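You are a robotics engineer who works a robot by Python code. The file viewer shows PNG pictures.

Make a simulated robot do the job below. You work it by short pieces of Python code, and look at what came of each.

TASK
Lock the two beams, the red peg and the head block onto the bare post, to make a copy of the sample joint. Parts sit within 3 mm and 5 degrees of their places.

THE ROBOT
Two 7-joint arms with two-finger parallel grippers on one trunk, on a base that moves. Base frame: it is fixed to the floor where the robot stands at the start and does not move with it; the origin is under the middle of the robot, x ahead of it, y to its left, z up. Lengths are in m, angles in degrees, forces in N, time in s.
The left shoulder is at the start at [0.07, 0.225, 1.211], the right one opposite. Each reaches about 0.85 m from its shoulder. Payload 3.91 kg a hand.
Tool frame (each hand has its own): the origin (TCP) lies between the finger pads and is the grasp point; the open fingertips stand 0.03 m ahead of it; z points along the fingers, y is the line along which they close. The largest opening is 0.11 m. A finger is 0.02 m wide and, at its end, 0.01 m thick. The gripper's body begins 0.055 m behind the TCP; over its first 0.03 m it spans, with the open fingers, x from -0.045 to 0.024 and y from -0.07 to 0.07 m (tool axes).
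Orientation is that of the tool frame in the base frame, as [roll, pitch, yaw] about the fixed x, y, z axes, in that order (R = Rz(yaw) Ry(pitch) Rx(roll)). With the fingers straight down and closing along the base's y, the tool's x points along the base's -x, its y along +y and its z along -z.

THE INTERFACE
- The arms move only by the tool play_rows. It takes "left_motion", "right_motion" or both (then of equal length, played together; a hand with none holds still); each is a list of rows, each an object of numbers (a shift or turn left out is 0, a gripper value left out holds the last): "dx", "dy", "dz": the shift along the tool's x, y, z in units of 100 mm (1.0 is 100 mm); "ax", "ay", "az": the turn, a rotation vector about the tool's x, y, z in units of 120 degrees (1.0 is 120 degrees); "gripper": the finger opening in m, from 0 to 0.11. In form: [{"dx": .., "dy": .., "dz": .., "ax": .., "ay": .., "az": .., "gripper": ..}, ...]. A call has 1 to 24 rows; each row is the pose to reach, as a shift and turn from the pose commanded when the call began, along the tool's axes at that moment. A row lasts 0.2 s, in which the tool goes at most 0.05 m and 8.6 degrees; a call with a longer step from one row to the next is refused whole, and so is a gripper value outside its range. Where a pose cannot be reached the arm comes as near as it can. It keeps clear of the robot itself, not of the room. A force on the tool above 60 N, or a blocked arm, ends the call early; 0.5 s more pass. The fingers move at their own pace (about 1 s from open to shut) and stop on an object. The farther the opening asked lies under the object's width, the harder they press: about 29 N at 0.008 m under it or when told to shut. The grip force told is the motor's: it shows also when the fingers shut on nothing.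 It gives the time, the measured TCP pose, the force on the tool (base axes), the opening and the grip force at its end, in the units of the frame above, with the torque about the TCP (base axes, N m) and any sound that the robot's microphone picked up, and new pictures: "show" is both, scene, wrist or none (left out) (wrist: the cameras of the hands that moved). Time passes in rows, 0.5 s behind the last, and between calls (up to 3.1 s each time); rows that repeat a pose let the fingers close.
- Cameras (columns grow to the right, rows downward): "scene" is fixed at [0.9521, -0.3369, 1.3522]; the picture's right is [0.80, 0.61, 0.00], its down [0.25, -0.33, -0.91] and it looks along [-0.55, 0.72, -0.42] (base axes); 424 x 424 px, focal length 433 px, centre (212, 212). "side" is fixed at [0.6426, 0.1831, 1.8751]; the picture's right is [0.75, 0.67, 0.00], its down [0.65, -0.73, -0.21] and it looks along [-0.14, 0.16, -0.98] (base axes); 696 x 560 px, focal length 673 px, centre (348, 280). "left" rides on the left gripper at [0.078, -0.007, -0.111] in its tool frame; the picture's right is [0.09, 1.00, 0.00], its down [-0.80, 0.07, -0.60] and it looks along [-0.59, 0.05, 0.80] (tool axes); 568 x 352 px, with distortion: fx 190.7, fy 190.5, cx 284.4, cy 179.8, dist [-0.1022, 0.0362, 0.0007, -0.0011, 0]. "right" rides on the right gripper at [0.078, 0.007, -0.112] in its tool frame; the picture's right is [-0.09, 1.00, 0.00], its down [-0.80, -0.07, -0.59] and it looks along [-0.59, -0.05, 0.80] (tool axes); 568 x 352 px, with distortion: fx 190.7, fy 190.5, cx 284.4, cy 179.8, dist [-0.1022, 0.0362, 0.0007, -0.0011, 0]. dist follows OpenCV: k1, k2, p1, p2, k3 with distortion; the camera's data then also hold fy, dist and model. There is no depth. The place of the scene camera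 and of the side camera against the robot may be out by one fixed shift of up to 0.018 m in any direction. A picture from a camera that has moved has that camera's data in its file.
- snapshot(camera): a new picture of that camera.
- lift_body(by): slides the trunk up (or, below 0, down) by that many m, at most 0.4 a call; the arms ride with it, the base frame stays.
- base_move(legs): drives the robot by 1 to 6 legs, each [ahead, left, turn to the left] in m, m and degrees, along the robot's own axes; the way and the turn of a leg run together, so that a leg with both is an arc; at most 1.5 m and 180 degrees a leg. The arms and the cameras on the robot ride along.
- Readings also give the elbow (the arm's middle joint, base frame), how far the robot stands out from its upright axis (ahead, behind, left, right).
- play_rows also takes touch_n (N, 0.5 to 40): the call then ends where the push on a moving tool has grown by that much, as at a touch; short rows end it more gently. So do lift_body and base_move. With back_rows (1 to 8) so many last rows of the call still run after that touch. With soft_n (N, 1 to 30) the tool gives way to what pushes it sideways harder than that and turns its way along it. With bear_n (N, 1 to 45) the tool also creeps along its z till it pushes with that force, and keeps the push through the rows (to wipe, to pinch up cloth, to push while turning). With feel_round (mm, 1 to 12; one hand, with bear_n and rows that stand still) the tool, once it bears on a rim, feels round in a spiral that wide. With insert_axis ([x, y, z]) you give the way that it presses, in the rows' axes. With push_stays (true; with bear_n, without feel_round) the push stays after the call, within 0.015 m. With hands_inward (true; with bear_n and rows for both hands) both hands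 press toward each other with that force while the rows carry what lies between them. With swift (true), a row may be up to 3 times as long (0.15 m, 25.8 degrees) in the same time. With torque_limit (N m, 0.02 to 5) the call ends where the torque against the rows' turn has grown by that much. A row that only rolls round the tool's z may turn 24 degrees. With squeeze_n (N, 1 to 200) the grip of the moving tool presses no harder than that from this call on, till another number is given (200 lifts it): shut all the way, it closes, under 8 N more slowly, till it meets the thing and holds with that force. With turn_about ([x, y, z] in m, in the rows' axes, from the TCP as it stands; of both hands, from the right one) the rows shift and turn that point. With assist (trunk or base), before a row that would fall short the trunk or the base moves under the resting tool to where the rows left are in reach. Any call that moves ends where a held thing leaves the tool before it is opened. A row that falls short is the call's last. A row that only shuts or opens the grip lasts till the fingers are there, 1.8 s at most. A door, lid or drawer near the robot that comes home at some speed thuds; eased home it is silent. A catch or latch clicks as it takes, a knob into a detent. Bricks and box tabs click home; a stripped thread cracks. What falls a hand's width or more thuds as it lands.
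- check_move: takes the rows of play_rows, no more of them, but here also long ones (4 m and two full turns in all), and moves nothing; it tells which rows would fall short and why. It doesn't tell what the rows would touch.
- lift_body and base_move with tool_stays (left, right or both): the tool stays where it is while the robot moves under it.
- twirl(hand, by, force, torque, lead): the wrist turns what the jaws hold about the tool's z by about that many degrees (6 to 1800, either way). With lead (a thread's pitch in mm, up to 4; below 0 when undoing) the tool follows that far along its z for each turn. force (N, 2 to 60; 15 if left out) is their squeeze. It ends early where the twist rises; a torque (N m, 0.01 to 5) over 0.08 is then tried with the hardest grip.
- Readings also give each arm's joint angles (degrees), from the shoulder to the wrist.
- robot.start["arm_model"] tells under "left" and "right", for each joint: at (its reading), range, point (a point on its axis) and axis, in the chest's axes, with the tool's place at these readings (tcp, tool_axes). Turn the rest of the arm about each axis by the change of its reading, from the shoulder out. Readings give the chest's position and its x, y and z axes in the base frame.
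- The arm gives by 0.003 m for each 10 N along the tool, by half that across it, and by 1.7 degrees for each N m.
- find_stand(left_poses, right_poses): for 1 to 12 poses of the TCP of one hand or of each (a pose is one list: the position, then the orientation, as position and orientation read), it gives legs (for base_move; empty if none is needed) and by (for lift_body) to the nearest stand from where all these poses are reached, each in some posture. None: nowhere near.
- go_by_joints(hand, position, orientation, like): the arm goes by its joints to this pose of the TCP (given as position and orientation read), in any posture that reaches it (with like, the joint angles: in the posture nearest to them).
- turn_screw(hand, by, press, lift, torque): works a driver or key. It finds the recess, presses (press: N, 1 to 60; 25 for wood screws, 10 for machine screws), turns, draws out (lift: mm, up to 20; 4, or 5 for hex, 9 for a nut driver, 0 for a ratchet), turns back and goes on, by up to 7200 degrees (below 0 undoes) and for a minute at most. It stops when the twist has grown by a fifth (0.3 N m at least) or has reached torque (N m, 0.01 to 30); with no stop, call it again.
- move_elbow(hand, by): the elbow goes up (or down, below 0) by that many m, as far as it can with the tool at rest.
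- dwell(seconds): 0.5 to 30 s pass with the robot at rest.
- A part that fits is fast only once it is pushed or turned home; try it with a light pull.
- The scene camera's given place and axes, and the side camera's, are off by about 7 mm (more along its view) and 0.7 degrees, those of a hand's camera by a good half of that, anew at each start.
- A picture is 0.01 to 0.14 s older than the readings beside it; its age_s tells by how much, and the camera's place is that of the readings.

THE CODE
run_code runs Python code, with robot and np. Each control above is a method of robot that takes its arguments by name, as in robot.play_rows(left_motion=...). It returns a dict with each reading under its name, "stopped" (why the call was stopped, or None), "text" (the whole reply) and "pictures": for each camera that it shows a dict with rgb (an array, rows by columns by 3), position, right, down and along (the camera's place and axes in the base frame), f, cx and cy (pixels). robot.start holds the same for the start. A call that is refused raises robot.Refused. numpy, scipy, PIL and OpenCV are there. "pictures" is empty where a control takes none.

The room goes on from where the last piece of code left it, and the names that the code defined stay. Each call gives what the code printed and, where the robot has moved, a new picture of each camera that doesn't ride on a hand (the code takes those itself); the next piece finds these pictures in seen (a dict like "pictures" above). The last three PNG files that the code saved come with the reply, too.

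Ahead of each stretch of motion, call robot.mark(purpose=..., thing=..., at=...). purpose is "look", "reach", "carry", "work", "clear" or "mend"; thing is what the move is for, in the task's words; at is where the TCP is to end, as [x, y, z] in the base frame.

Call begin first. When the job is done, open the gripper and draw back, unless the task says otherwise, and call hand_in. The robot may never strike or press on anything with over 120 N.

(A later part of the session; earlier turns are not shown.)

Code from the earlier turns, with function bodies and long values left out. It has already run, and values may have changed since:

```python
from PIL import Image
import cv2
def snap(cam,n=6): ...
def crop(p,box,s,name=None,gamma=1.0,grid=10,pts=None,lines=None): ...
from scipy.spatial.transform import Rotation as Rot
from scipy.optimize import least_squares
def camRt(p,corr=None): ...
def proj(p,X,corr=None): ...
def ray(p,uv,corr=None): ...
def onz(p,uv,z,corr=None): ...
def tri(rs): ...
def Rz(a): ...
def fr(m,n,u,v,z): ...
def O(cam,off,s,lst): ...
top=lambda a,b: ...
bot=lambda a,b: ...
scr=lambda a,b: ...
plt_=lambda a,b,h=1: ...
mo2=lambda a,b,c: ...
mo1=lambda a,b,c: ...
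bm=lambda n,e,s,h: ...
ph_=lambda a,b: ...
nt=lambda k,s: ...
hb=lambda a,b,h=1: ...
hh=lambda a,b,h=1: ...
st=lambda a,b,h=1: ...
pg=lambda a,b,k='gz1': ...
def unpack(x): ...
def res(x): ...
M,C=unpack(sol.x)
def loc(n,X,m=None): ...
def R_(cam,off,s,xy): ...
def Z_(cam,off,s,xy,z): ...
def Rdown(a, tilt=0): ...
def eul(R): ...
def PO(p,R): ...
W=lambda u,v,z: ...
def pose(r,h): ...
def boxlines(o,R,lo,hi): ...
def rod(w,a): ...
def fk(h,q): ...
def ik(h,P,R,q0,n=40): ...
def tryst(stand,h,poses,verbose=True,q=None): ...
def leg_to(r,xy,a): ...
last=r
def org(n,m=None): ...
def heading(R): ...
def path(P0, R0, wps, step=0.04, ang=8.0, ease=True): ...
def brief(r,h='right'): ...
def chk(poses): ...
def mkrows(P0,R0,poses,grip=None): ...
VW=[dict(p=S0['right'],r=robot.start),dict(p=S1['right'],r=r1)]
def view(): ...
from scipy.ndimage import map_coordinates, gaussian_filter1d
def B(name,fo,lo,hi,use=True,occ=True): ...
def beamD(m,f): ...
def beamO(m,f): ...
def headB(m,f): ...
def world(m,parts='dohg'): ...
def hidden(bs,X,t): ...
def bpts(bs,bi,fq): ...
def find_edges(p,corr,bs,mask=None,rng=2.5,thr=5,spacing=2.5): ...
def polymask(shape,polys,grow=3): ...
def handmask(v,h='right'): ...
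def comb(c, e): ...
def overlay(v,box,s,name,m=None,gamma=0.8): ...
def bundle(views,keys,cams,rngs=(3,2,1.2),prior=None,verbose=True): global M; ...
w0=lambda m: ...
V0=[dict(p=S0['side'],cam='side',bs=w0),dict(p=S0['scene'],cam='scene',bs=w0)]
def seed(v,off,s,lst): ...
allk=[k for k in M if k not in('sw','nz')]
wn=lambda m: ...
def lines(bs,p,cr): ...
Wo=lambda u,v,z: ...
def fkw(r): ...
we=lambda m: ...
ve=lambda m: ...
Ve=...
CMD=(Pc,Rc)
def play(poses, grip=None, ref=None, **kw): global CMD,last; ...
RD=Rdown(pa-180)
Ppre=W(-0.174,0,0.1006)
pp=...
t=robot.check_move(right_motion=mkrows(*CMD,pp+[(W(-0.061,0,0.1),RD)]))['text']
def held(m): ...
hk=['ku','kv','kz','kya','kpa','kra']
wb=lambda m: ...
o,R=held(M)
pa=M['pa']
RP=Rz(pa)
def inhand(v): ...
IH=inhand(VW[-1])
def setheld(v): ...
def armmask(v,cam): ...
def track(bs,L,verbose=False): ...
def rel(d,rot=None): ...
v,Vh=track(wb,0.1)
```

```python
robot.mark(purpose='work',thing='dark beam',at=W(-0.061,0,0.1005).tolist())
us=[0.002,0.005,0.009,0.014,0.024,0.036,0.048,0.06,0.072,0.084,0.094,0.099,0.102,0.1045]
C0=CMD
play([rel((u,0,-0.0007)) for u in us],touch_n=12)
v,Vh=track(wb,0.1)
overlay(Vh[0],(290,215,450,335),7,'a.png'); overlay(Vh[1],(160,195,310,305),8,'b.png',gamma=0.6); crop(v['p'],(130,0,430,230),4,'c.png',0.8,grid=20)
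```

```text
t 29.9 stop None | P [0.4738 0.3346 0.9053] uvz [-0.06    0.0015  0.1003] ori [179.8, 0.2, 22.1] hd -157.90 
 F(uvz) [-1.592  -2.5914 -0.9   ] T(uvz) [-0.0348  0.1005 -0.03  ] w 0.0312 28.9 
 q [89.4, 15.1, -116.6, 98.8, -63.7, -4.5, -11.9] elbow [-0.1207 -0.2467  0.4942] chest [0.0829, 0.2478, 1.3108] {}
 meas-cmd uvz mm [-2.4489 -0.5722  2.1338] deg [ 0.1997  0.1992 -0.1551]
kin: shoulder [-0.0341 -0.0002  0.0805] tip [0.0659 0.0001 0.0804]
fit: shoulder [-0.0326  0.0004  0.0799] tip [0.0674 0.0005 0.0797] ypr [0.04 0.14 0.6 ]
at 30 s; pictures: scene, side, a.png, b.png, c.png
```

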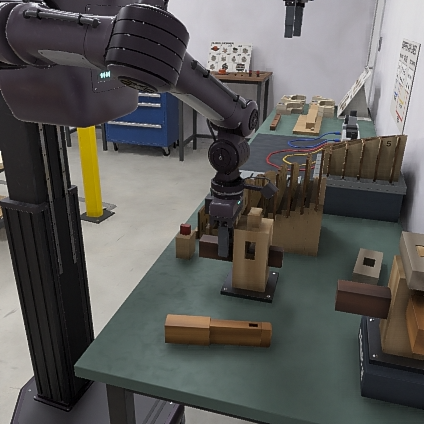

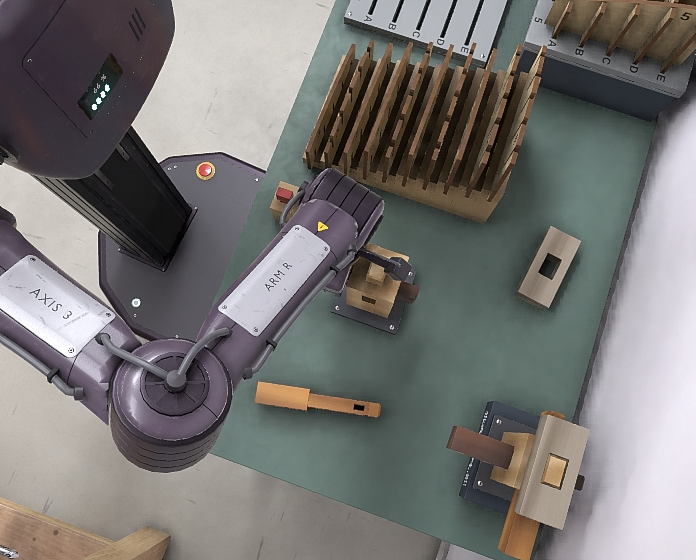

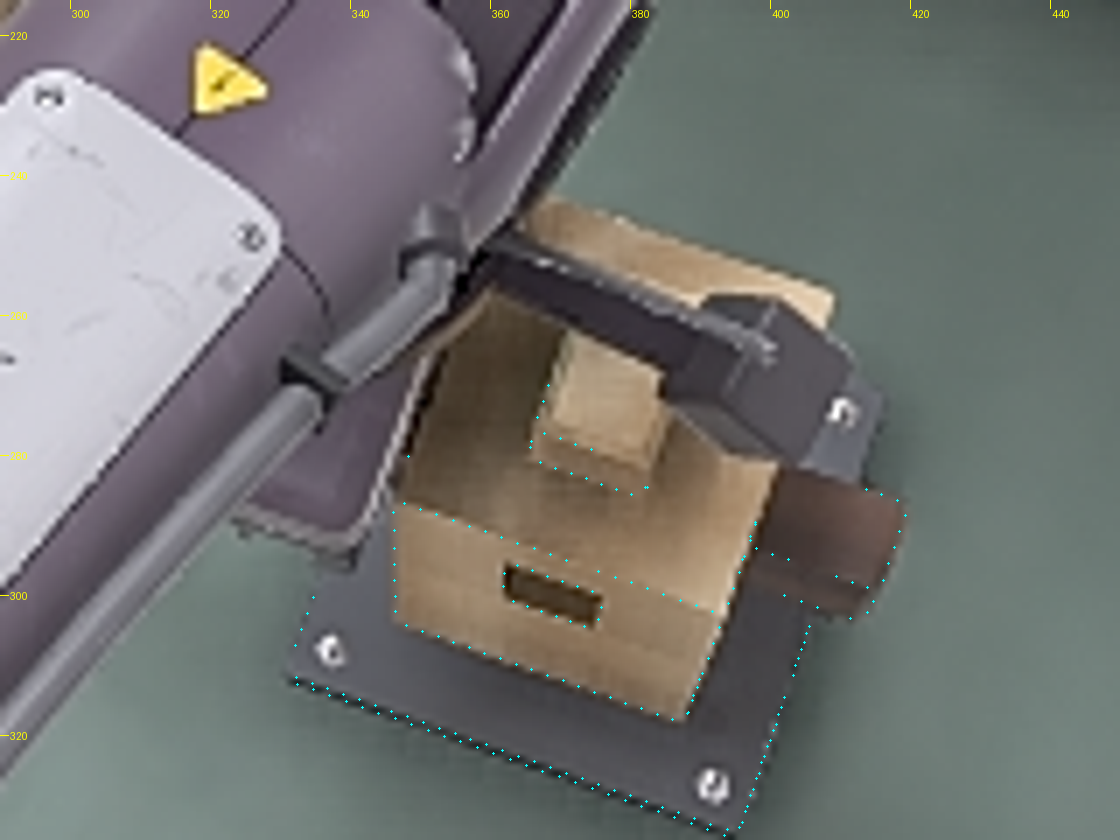

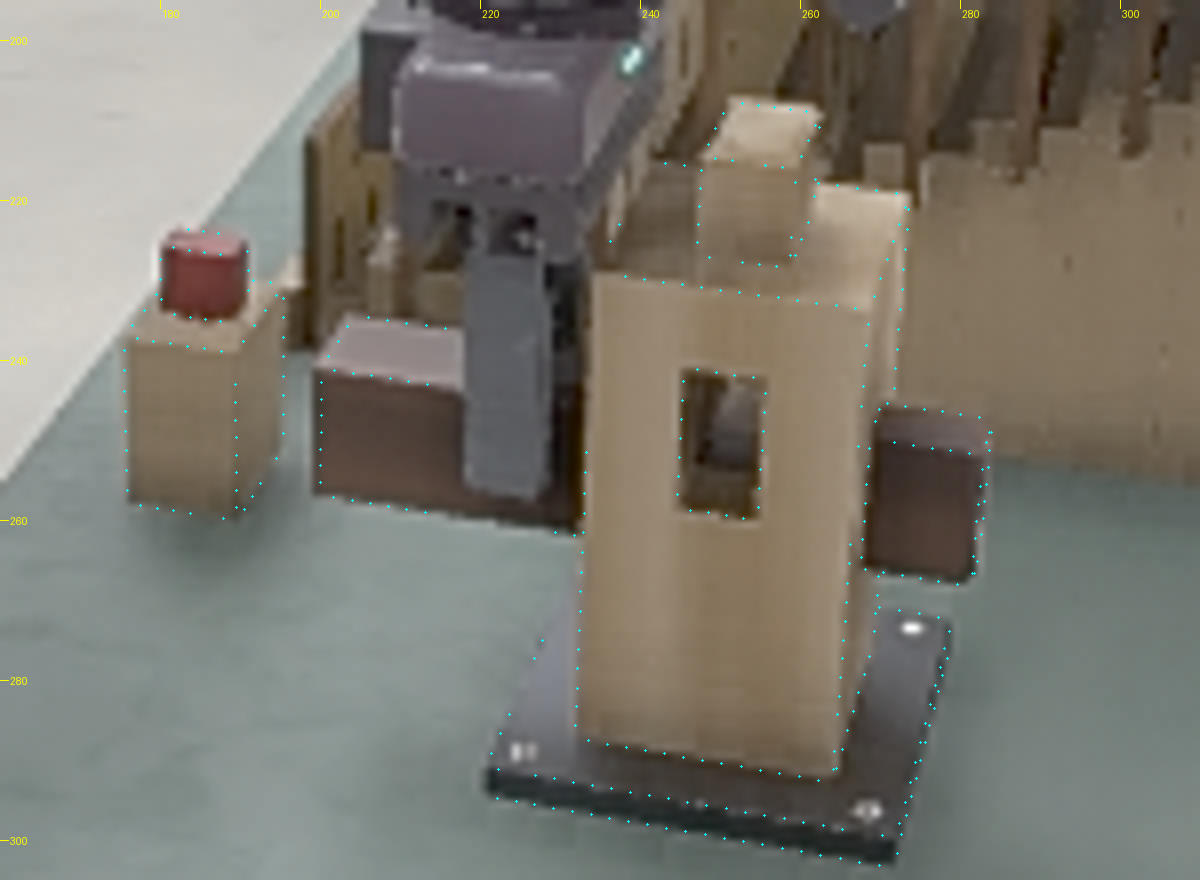

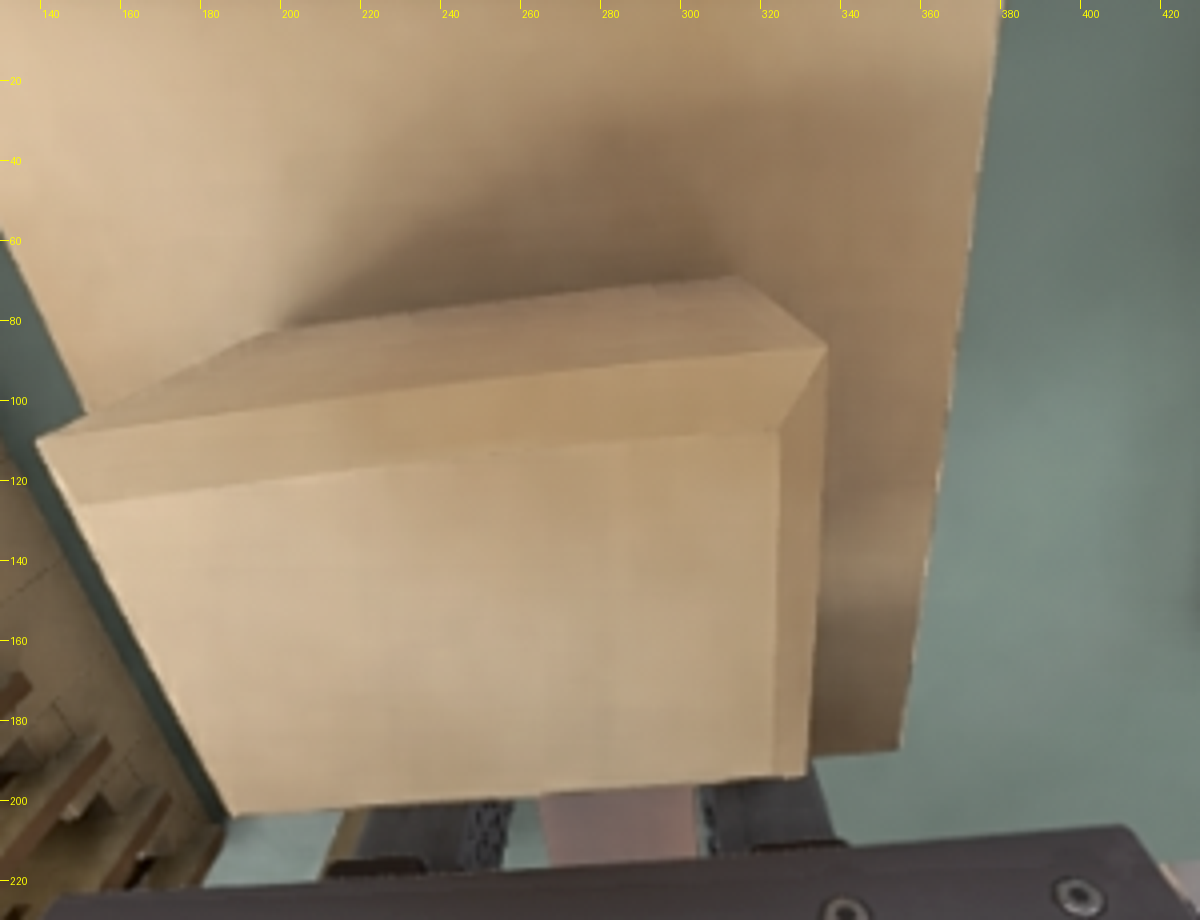

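```python
v_tenon=VW[-1]
robot.mark(purpose='work',thing='dark beam',at=W(-0.060,0,0.1005).tolist())
play([rel((0.001,-0.0002,0)),rel((0.002,-0.0003,0))],touch_n=20)
v=view(); setheld(v); print([round(M[k],4) for k in hk])
```

```text
t 30.5 stop None | P [0.4738 0.3346 0.9053] uvz [-0.06    0.0015  0.1003] ori [179.9, 0.2, 22.2] hd -157.80 
 F(uvz) [-2.678  -0.7473 -1.2   ] T(uvz) [-0.0628  0.0579 -0.05  ] w 0.0312 29.3 
 q [89.4, 15.1, -116.6, 98.8, -63.7, -4.5, -12.0] elbow [-0.1207 -0.2467  0.4942] chest [0.0824, 0.2479, 1.3108] {}
 meas-cmd uvz mm [-4.4489 -0.2722  2.1338] deg [ 0.2996  0.1996 -0.0553]
[np.float64(-0.0341), np.float64(-0.0002), np.float64(0.0606), np.float64(0.1474), np.float64(0.0268), np.float64(0.0317)]
at 31 s; pictures: scene, side
```

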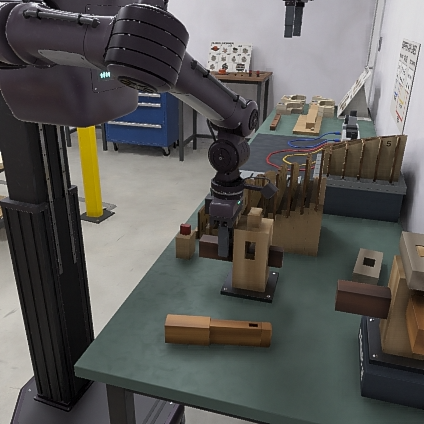

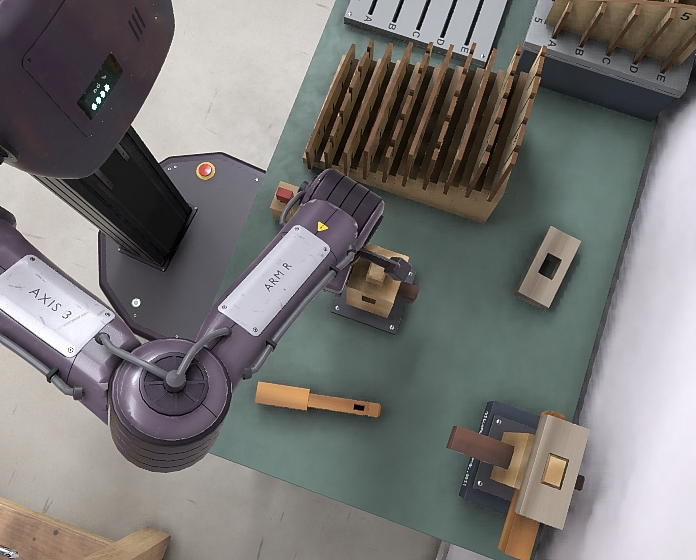

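```python
a=cv2.cvtColor(VW[-2]['p']['rgb'],cv2.COLOR_RGB2GRAY).astype(np.float32); b=cv2.cvtColor(VW[-1]['p']['rgb'],cv2.COLOR_RGB2GRAY).astype(np.float32)
print('tenon shift px',cv2.findTransformECC(a[60:190,135:345],b[60:190,135:345],np.eye(2,3,dtype=np.float32),cv2.MOTION_TRANSLATION)[1][:,2])
v=VW[-2]
def f(x):
    e=x[:6]; w,l,h,c,ht=x[6:]
    X=[W(w,l,M['ph']),W(w,-l,M['ph']),W(w,l,h),W(w,-l,h),W(w-c,l-c,ht),W(w-c,-l+c,ht),W(-w+c,-l+c,ht),W(-M['pw'],-M['pw'],M['ph'])]
    uv=np.array([(268,331),(738,275),(35,440),(827,347),(80,505),(780,430),(771,777),(899,750)])/4+[130,0]
    return np.r_[(proj(v['p'],np.array(X),C['right']+e)-uv).ravel()/0.6,e[:3]/0.002,e[3:]/0.003,(w-0.012)/0.0002,(l-0.018)/0.0002]
so=least_squares(f,np.r_[np.zeros(6),0.012,0.018,0.177,0.002,0.179]); print(so.x,np.round(so.fun,1))
Rc,t=camRt(v['p'],C['right']+so.x[:6]); print('shoulder from hand camera',loc('p',t+Rc@IH[0]))
v=VW[-1]; mm=dict(M); mm.update(ku=-0.035,kv=0,kz=0.0603,kya=0,kpa=0,kra=0)
a=crop(v['scene'],(192,228,292,275),12,None,0.6); b=crop(v['scene'],(192,228,292,275),12,None,0.6,lines=lines(beamD(mm,held(mm))[::2],v['scene'],C['scene']))
Image.fromarray(np.vstack([a,b])).save('a.png')
```

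```text
tenon shift px [-0.1211  0.2167]
[-0.0005  0.0007 -0.      0.0006 -0.0007 -0.0002  0.012   0.018   0.178   0.0025  0.1805] [-0.2 -0.4 -0.1 -0.2  0.4  0.1  0.6  0.3 -0.2  0.5 -0.3 -0.6 -0.2 -0.1 -0.3  0.3 -0.3  0.4 -0.   0.2 -0.2 -0.1  0.  -0.2]
shoulder from hand camera [-0.0345  0.0005  0.0611]
at 31 s; pictures: a.png
```

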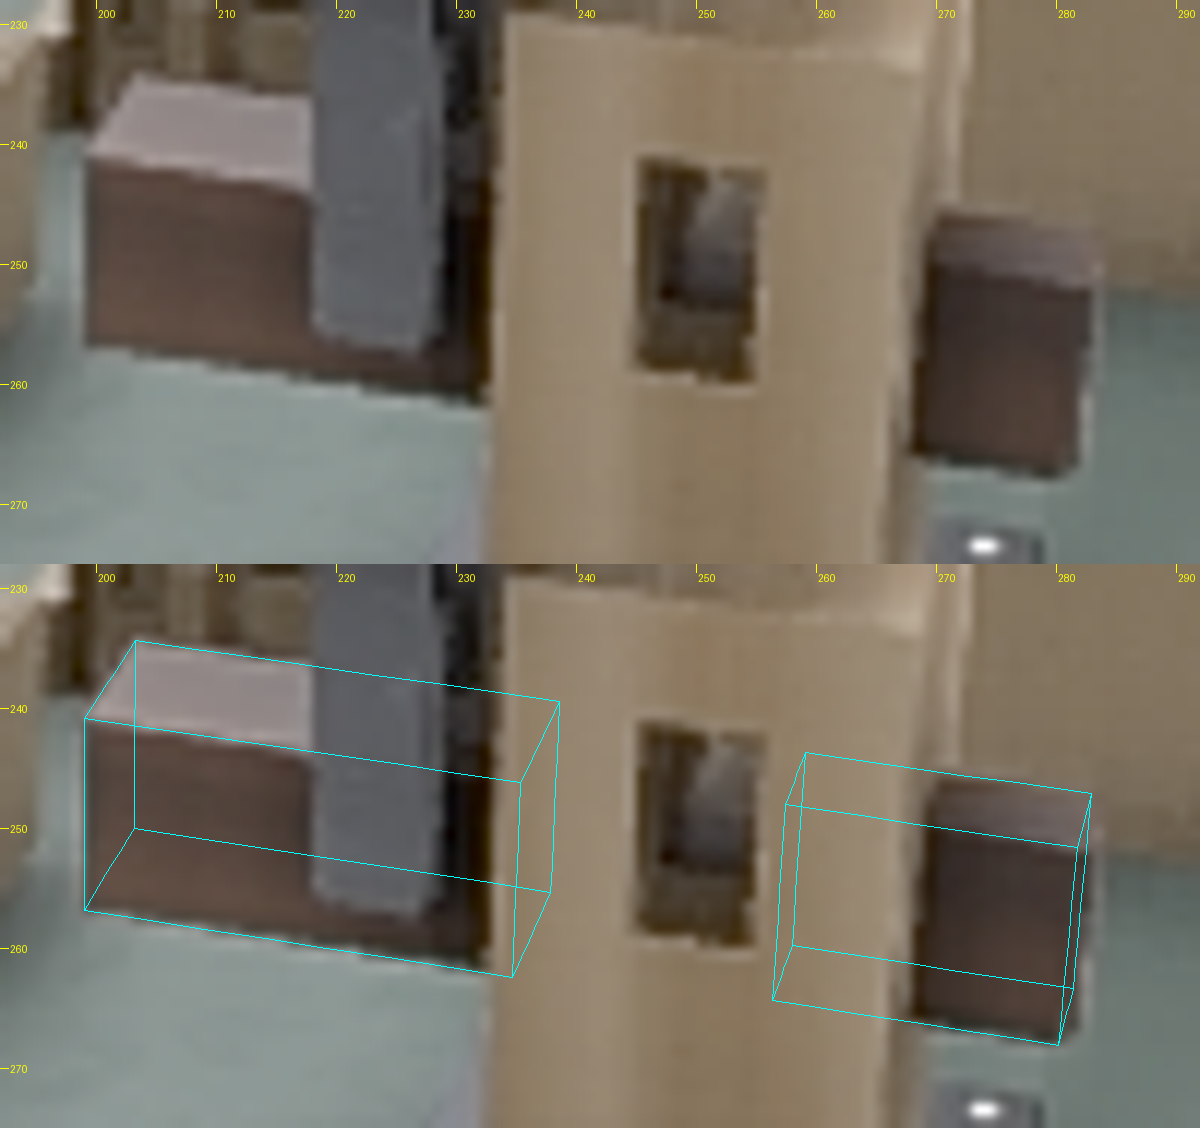

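```python
robot.mark(purpose='clear',thing='dark beam',at=W(-0.07,0,0.15).tolist())
play([CMD],0.056)
G=fr(M,'o',-0.029,0,0.039); RG=Rdown(M['oa']-180)
pp=path(*CMD,[(W(-0.066,0,0.125),Rdown(pa-180)),(W(-0.072,-0.012,0.155),Rdown(pa-180)),(W(-0.07,-0.11,0.145),Rdown(-152)),(G+[0,0,0.05],RG)],step=0.035)
for P,R in pp: print(loc('p',P),round(heading(R)))
robot.mark(purpose='reach',thing='orange beam',at=G.tolist())
play(pp,0.056); v=view(); print('in beam frame',loc('o',pose(last,'right')[0]))
M.update(ju=-0.035,jv=0.,jz=0.0598,jpa=0.)
def darkin(m): return beamD(m,(fr(m,'p',m['ju'],m['jv'],m['jz']),Rz(m['pa'])@Rot.from_euler('y',m['jpa'],degrees=True).as_matrix()))
w2=lambda m:world(m,'ohg')+darkin(m)
v.update(cam='right',bs=w2,mask=handmask(v),sig=(0.0006,0.12))
Vh=[dict(p=v[c],cam=c,bs=w2,mask=armmask(v,c)) for c in ('side','scene')]
bundle([v]+Vh,['ju','jv','jz','jpa','ox','oy','oa'],[],rngs=(2,1))
overlay(Vh[0],(260,215,450,425),5,'a.png'); overlay(Vh[1],(150,195,310,355),6,'b.png',gamma=0.6); overlay(v,(0,0,568,260),2.4,'c.png')
```

```text
t 31.9 stop None | P [0.4749 0.3348 0.9048] uvz [-0.0589  0.0012  0.0998] ori [179.8, 0.2, 22.2] hd -157.80 
 F(uvz) [-0.2403  0.2055  0.    ] T(uvz) [-0.0055  0.013   0.    ] w 0.0562 0.1 
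 q [89.4, 15.1, -116.6, 98.5, -63.7, -4.4, -12.3] elbow [-0.1207 -0.2467  0.4942] chest [0.0826, 0.2481, 1.3108] {}
 meas-cmd uvz mm [-3.3544 -0.5008  1.6338] deg [ 0.1996  0.1994 -0.0551]
[-0.0626  0.0018  0.1136] -158
[-0.0692 -0.0056  0.146 ] -158
[-0.0746 -0.0339  0.1539] -157
[-0.0729 -0.0678  0.1508] -155
[-0.0704 -0.1014  0.1464] -153
[-0.0693 -0.1342  0.1376] -151
[-0.0682 -0.164   0.1212] -149
[-0.0671 -0.1909  0.1004] -147
[-0.0665 -0.2035  0.089 ] -147
t 34.2 stop None | P [0.5444 0.1384 0.894 ] uvz [-0.0684 -0.2069  0.089 ] ori [-179.8, 0.0, 33.4] hd -146.60 
 F(uvz) [0.4487 0.5733 0.7   ] T(uvz) [ 0.0428  0.0258 -0.01  ] w 0.0562 0.1 
 q [93.0, 50.3, -124.5, 107.5, -58.3, -7.4, -51.5] elbow [-0.2247 -0.4006  0.5049] chest [0.0831, 0.2463, 1.3104] {}
 meas-cmd uvz mm [-1.8554 -3.3417 -0.0133] deg [0.1962 0.039  0.0984]
in beam frame [-0.0315 -0.0029  0.089 ]
ju -0.0350(0.0002) | jv 0.0003(0.0001) | jz 0.0605(0.0003) | jpa -0.4561(0.1675) | ox 0.5692(0.0002) | oy 0.1579(0.0001) | oa 33.3185(0.0596)
right 510 mad 0.18 [-0.0011 -0.0003  0.0002] [-0.19 -0.05 -0.13]
side 1100 mad 0.10
scene 746 mad 0.20
at 34 s; pictures: scene, side, a.png, b.png, c.png
```

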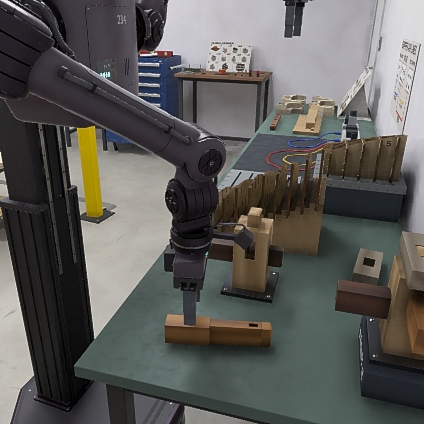

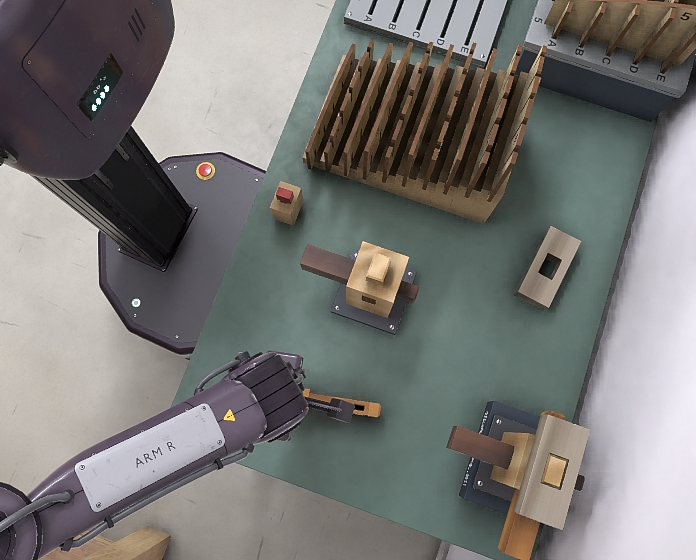

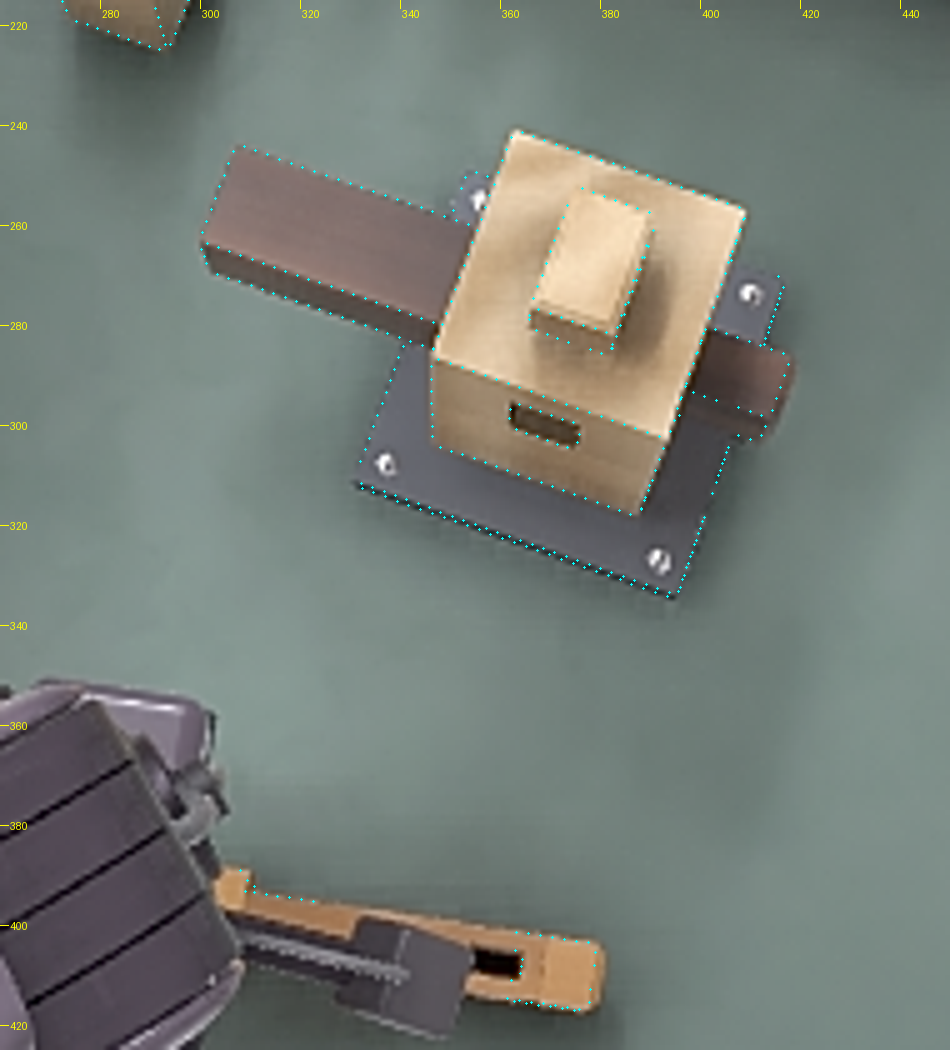

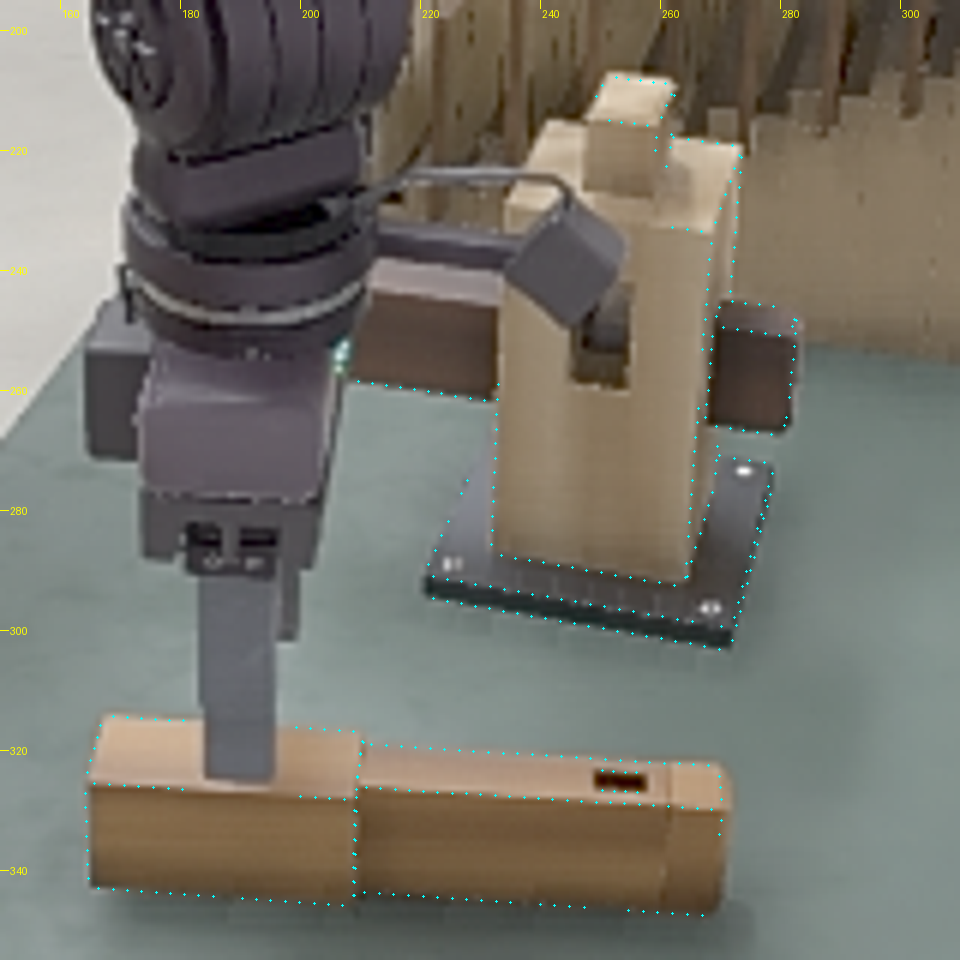

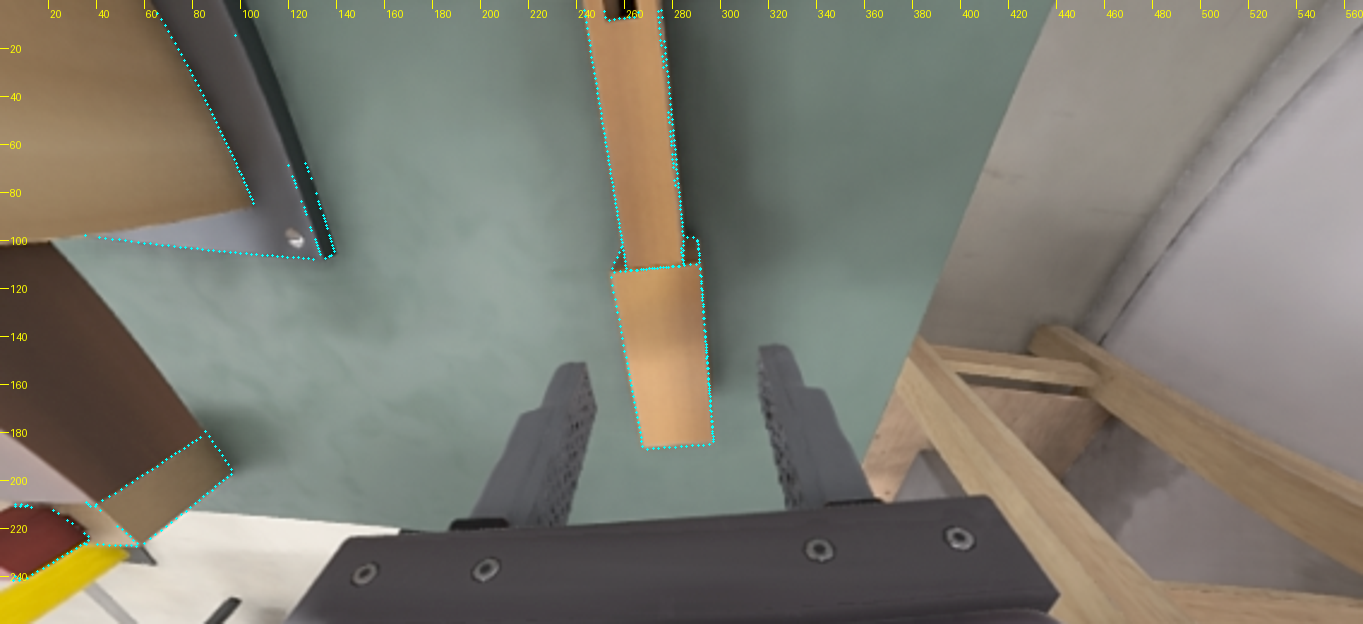

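```python
G=fr(M,'o',-0.028,0.0017,0.0385)
robot.mark(purpose='reach',thing='orange beam',at=G.tolist())
play(path(*CMD,[(G,RG)],step=0.018),0.05); v=view(); Pb=loc('o',pose(last,'right')[0]); print('in beam frame',Pb)
px=v['p']['rgb'][150:200,270:290].reshape(-1,3).mean(0); print(px)
if not last['stopped'] and abs(Pb[1])<0.004 and px[0]>px[2]+40:
    play([CMD],0.0); v=view(); vgo=v; print('in beam frame',loc('o',pose(last,'right')[0]))
crop(v['p'],(0,0,568,260),2.4,'a.png',0.8,grid=20,lines=lines(beamO(M,org('o')),v['p'],C['right']))
```

```text
t 35.2 stop None | P [0.5437 0.1419 0.8435] uvz [-0.0677 -0.2034  0.0385] ori [-179.9, 0.2, 33.5] hd -146.50 
 F(uvz) [-0.0146  0.7614  0.1   ] T(uvz) [ 0.0168  0.0148 -0.01  ] w 0.0505 0.0 
 q [83.5, 47.3, -122.1, 100.5, -54.1, -10.6, -54.9] elbow [-0.2138 -0.3847  0.4708] chest [0.084, 0.2462, 1.3119] {}
 meas-cmd uvz mm [-1.8626 -1.4871 -0.0133] deg [0.0589 0.2157 0.1982]
in beam frame [-0.0301  0.0006  0.0385]
[145.75  103.835  66.662]
t 36.4 stop None | P [0.5438 0.1422 0.8434] uvz [-0.0675 -0.2031  0.0384] ori [-179.9, 0.2, 33.5] hd -146.50 
 F(uvz) [ 0.1651 -0.3908  2.    ] T(uvz) [ 0.0008  0.1616 -0.01  ] w 0.0319 28.8 
 q [83.5, 47.2, -122.1, 100.4, -54.2, -10.6, -54.9] elbow [-0.2138 -0.3847  0.4708] chest [0.084, 0.2465, 1.3119] {}
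 meas-cmd uvz mm [-1.6571 -1.2468 -0.1133] deg [0.0589 0.2157 0.1982]
in beam frame [-0.0299  0.0008  0.0384]
at 36 s; pictures: scene, side, a.png
```

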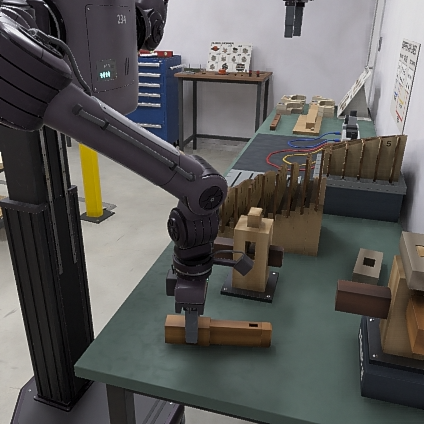

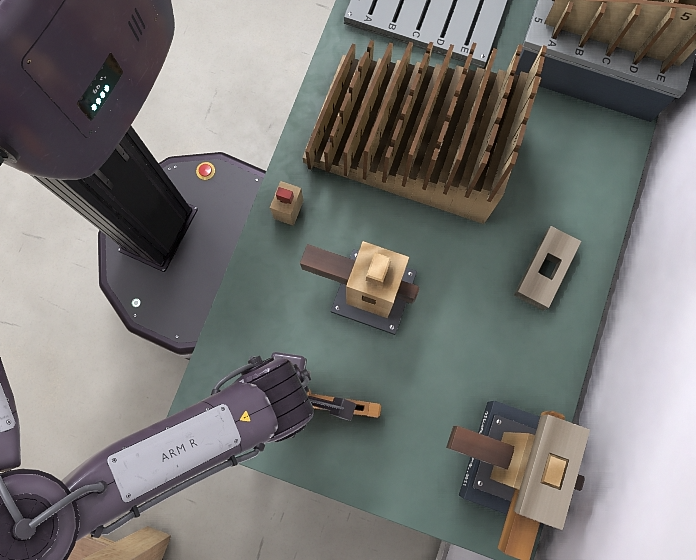

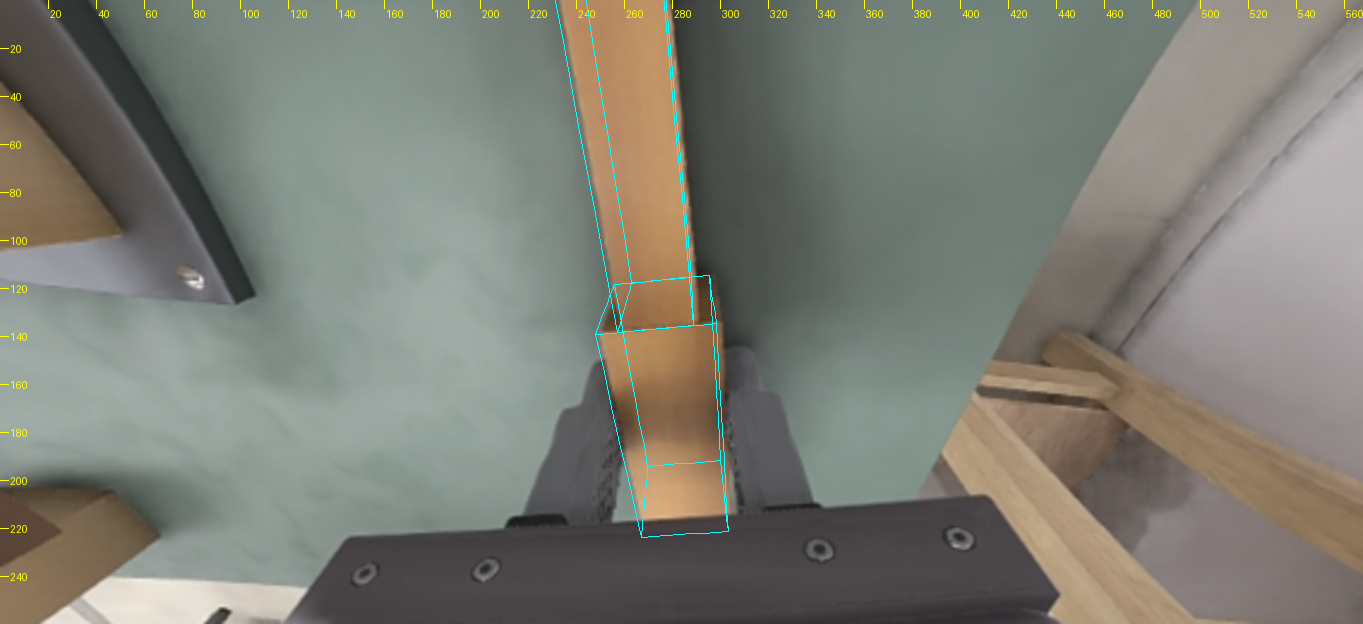

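```python
RO=Rdown(pa-90); Ppre=W(0.0018,-0.1875,0.1238)
pp=path(*CMD,[(W(-0.064,-0.202,0.062),Rdown(-145)),(W(-0.03,-0.2,0.11),Rdown(-108)),(W(0.0,-0.196,0.1235),Rdown(-73)),(Ppre,RO)],step=0.025,ang=7)
print(np.array([loc('p',P+R[:,0]*0.141) for P,R in pp]))
t=robot.check_move(right_motion=mkrows(*CMD,pp+[(W(0,-0.06,0.124),RO)]))['text']; print(t)
if 'short' not in t:
    robot.mark(purpose='carry',thing='orange beam',at=Ppre.tolist())
    play(pp)
    Rc_,t_=camRt(vgo['p'],C['right']); o,R=org('o'); IH=(Rc_.T@(o-t_)+[0.0008,0,0],Rc_.T@R)
    wo=lambda m:world(m,'hg')+darkin(m)+beamO(m,held(m))
    v,Vh=track(wo,0.111,True); IH=inhand(v)
    overlay(Vh[0],(290,235,430,405),6,'a.png'); overlay(Vh[1],(170,195,310,355),6,'b.png',gamma=0.6); overlay(v,(0,0,568,260),2.4,'c.png')
```

```text
[[ 0.0728 -0.1732  0.05  ]
 [ 0.0745 -0.1641  0.0723]
 [ 0.0755 -0.1488  0.085 ]
 [ 0.0746 -0.1341  0.0932]
 [ 0.0721 -0.1202  0.0995]
 [ 0.0681 -0.1073  0.1045]
 [ 0.0627 -0.0955  0.1088]
 [ 0.0563 -0.0852  0.1126]
 [ 0.0495 -0.0772  0.116 ]
 [ 0.0418 -0.0707  0.1189]
 [ 0.0327 -0.0652  0.1213]
 [ 0.0218 -0.0597  0.1229]
 [ 0.0086 -0.0529  0.1236]
 [ 0.0018 -0.0465  0.1238]]
every row is in reach
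t 39.7 stop None | P [0.6011 0.1819 0.9305] uvz [ 0.0005 -0.1879  0.1255] ori [-180.0, 0.2, 112.0] hd -68.00 
 F(uvz) [-0.1505 -0.3706 -1.    ] T(uvz) [-0.0148  0.0168  0.    ] w 0.0319 29.1 
 q [100.4, 39.2, -127.1, 97.4, -58.8, 4.0, -127.8] elbow [-0.1817 -0.3582  0.5355] chest [0.0849, 0.2478, 1.3105] {}
 meas-cmd uvz mm [-1.2743 -0.4191  1.6867] deg [-0.2     0.0002 -0.102 ]
kin: shoulder [ 0.0011 -0.16    0.1075] tip [ 0.0016 -0.049   0.1076]
ku 0.0007(0.0002) | kv -0.1606(0.0003) | kz 0.0869(0.0003) | kya 90.1984(0.1157) | kpa 1.1779(0.3015) | kra 0.7371(0.1295)
right 437 mad 0.20 [ 0.     -0.0001  0.0001] [-0.02 -0.15 -0.04]
side 1038 mad 0.10
scene 569 mad 0.20
fit: shoulder [ 0.0009 -0.1602  0.1067] tip [ 0.0005 -0.0492  0.1045] ypr [90.2   1.18  0.74]
at 40 s; pictures: scene, side, a.png, b.png, c.png
```

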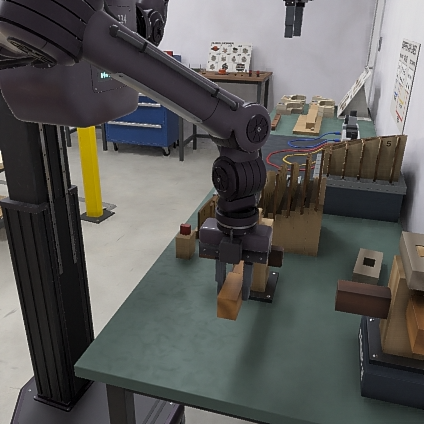

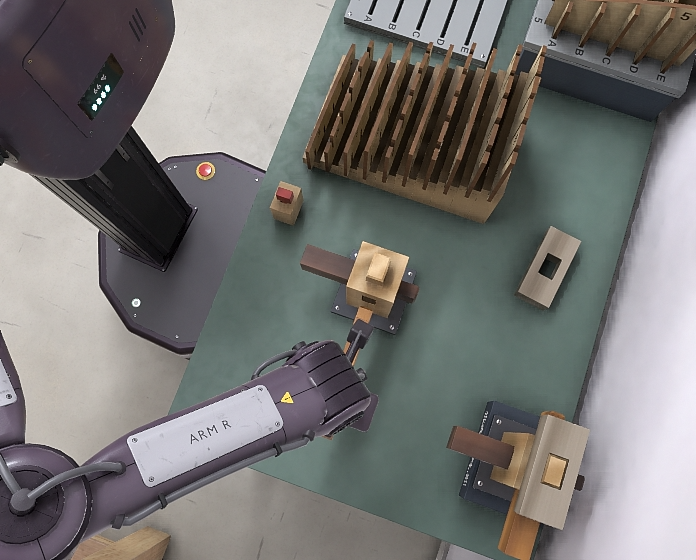

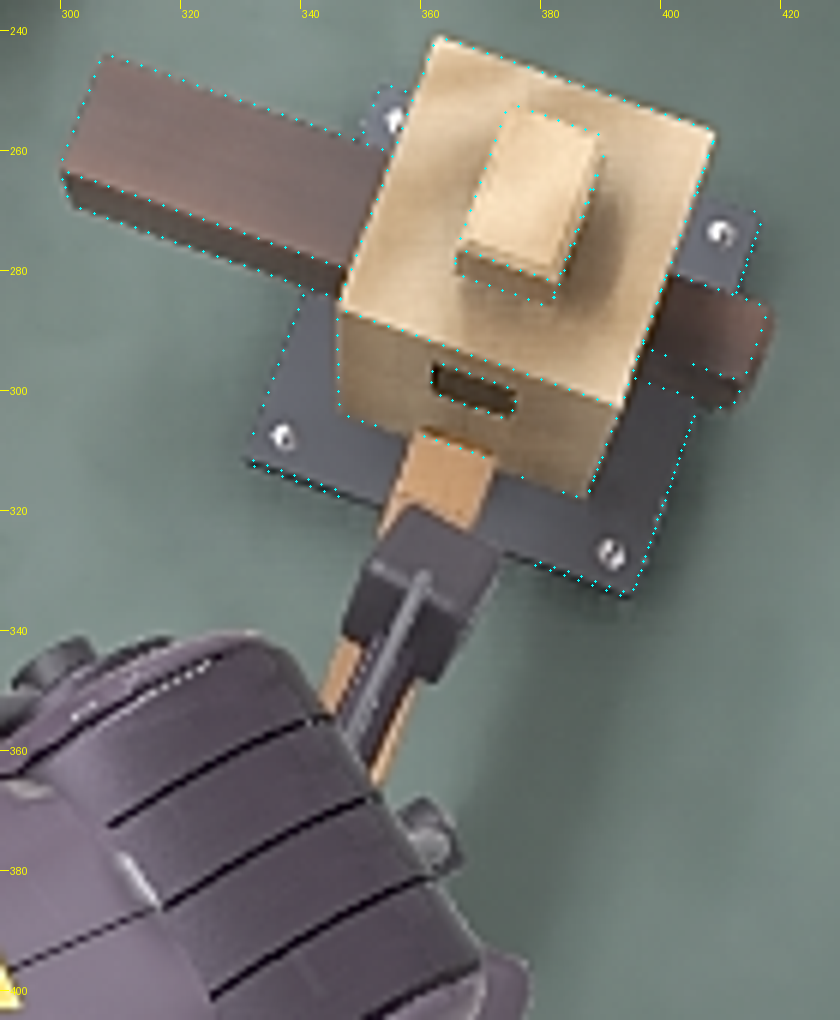

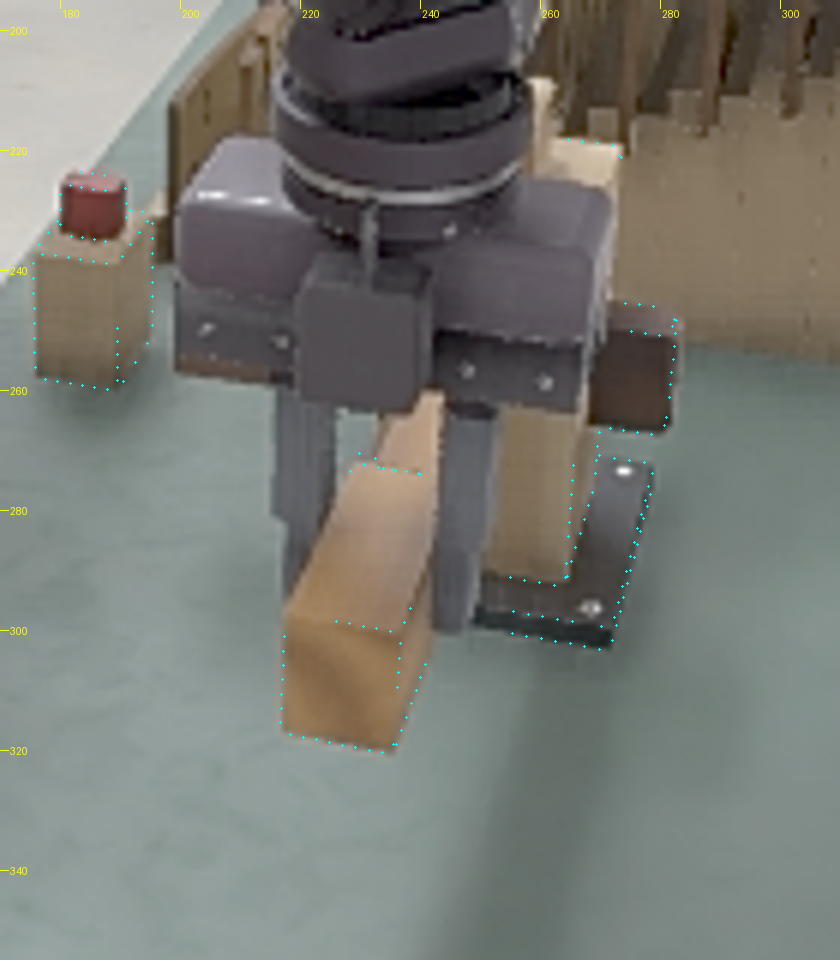

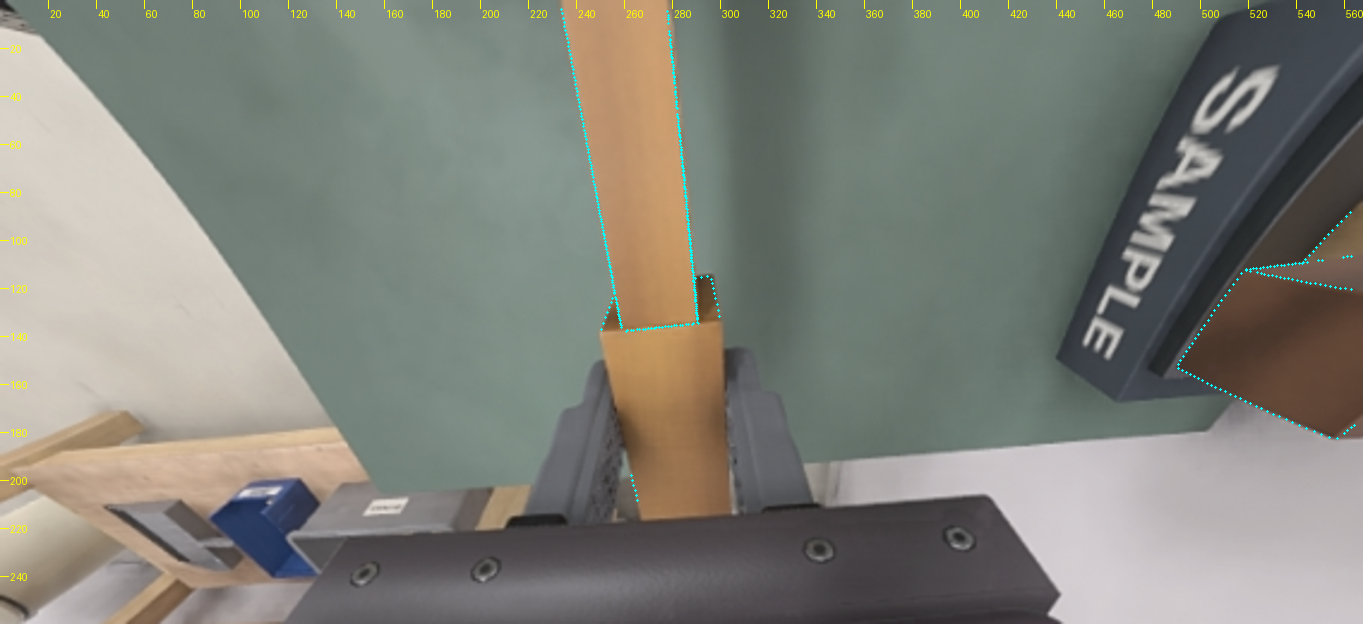

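```python
def edgesrow(img,r0,r1,c0,c1):
    out=[]
    for r in range(r0,r1):
        s=(img[r,c0:c1,0].astype(float)-img[r,c0:c1,1]); s2=img[r,c0:c1,0].astype(float)
        x=np.arange(0,len(s)-1,0.05); g=gaussian_filter1d(np.interp(x,np.arange(len(s)),s),14,order=1)
        out.append((x[g.argmax()]+c0,x[g.argmin()]+c0))
    o=np.mean(out,0); return np.r_[o,o[1]-o[0]]
for rr in [(2,22),(40,60),(85,105)]: print(edgesrow(vgo['p']['rgb'],*rr,220,305),edgesrow(VW[-1]['p']['rgb'],*rr,220,305))
Image.fromarray(np.hstack([crop(q['p'],(220,0,320,170),6,None,0.8) for q in (vgo,VW[-1])])).save('a.png')
for q in (vgo,VW[-1]): p,R=fkw(q['r']); print(loc('p',p),R[2])
```

```text
[235.01  279.675  44.665] [235.11  279.765  44.655]
[242.1475 283.2525  41.105 ] [242.1725 283.2175  41.045 ]
[250.515 287.29   36.775] [250.585  287.2625  36.6775]
[-0.0693 -0.2056  0.0404] [ 0.0005 -0.0012 -1.    ]
[-0.0009 -0.1908  0.1265] [-0.0012  0.0029 -1.    ]
at 40 s; pictures: a.png
```

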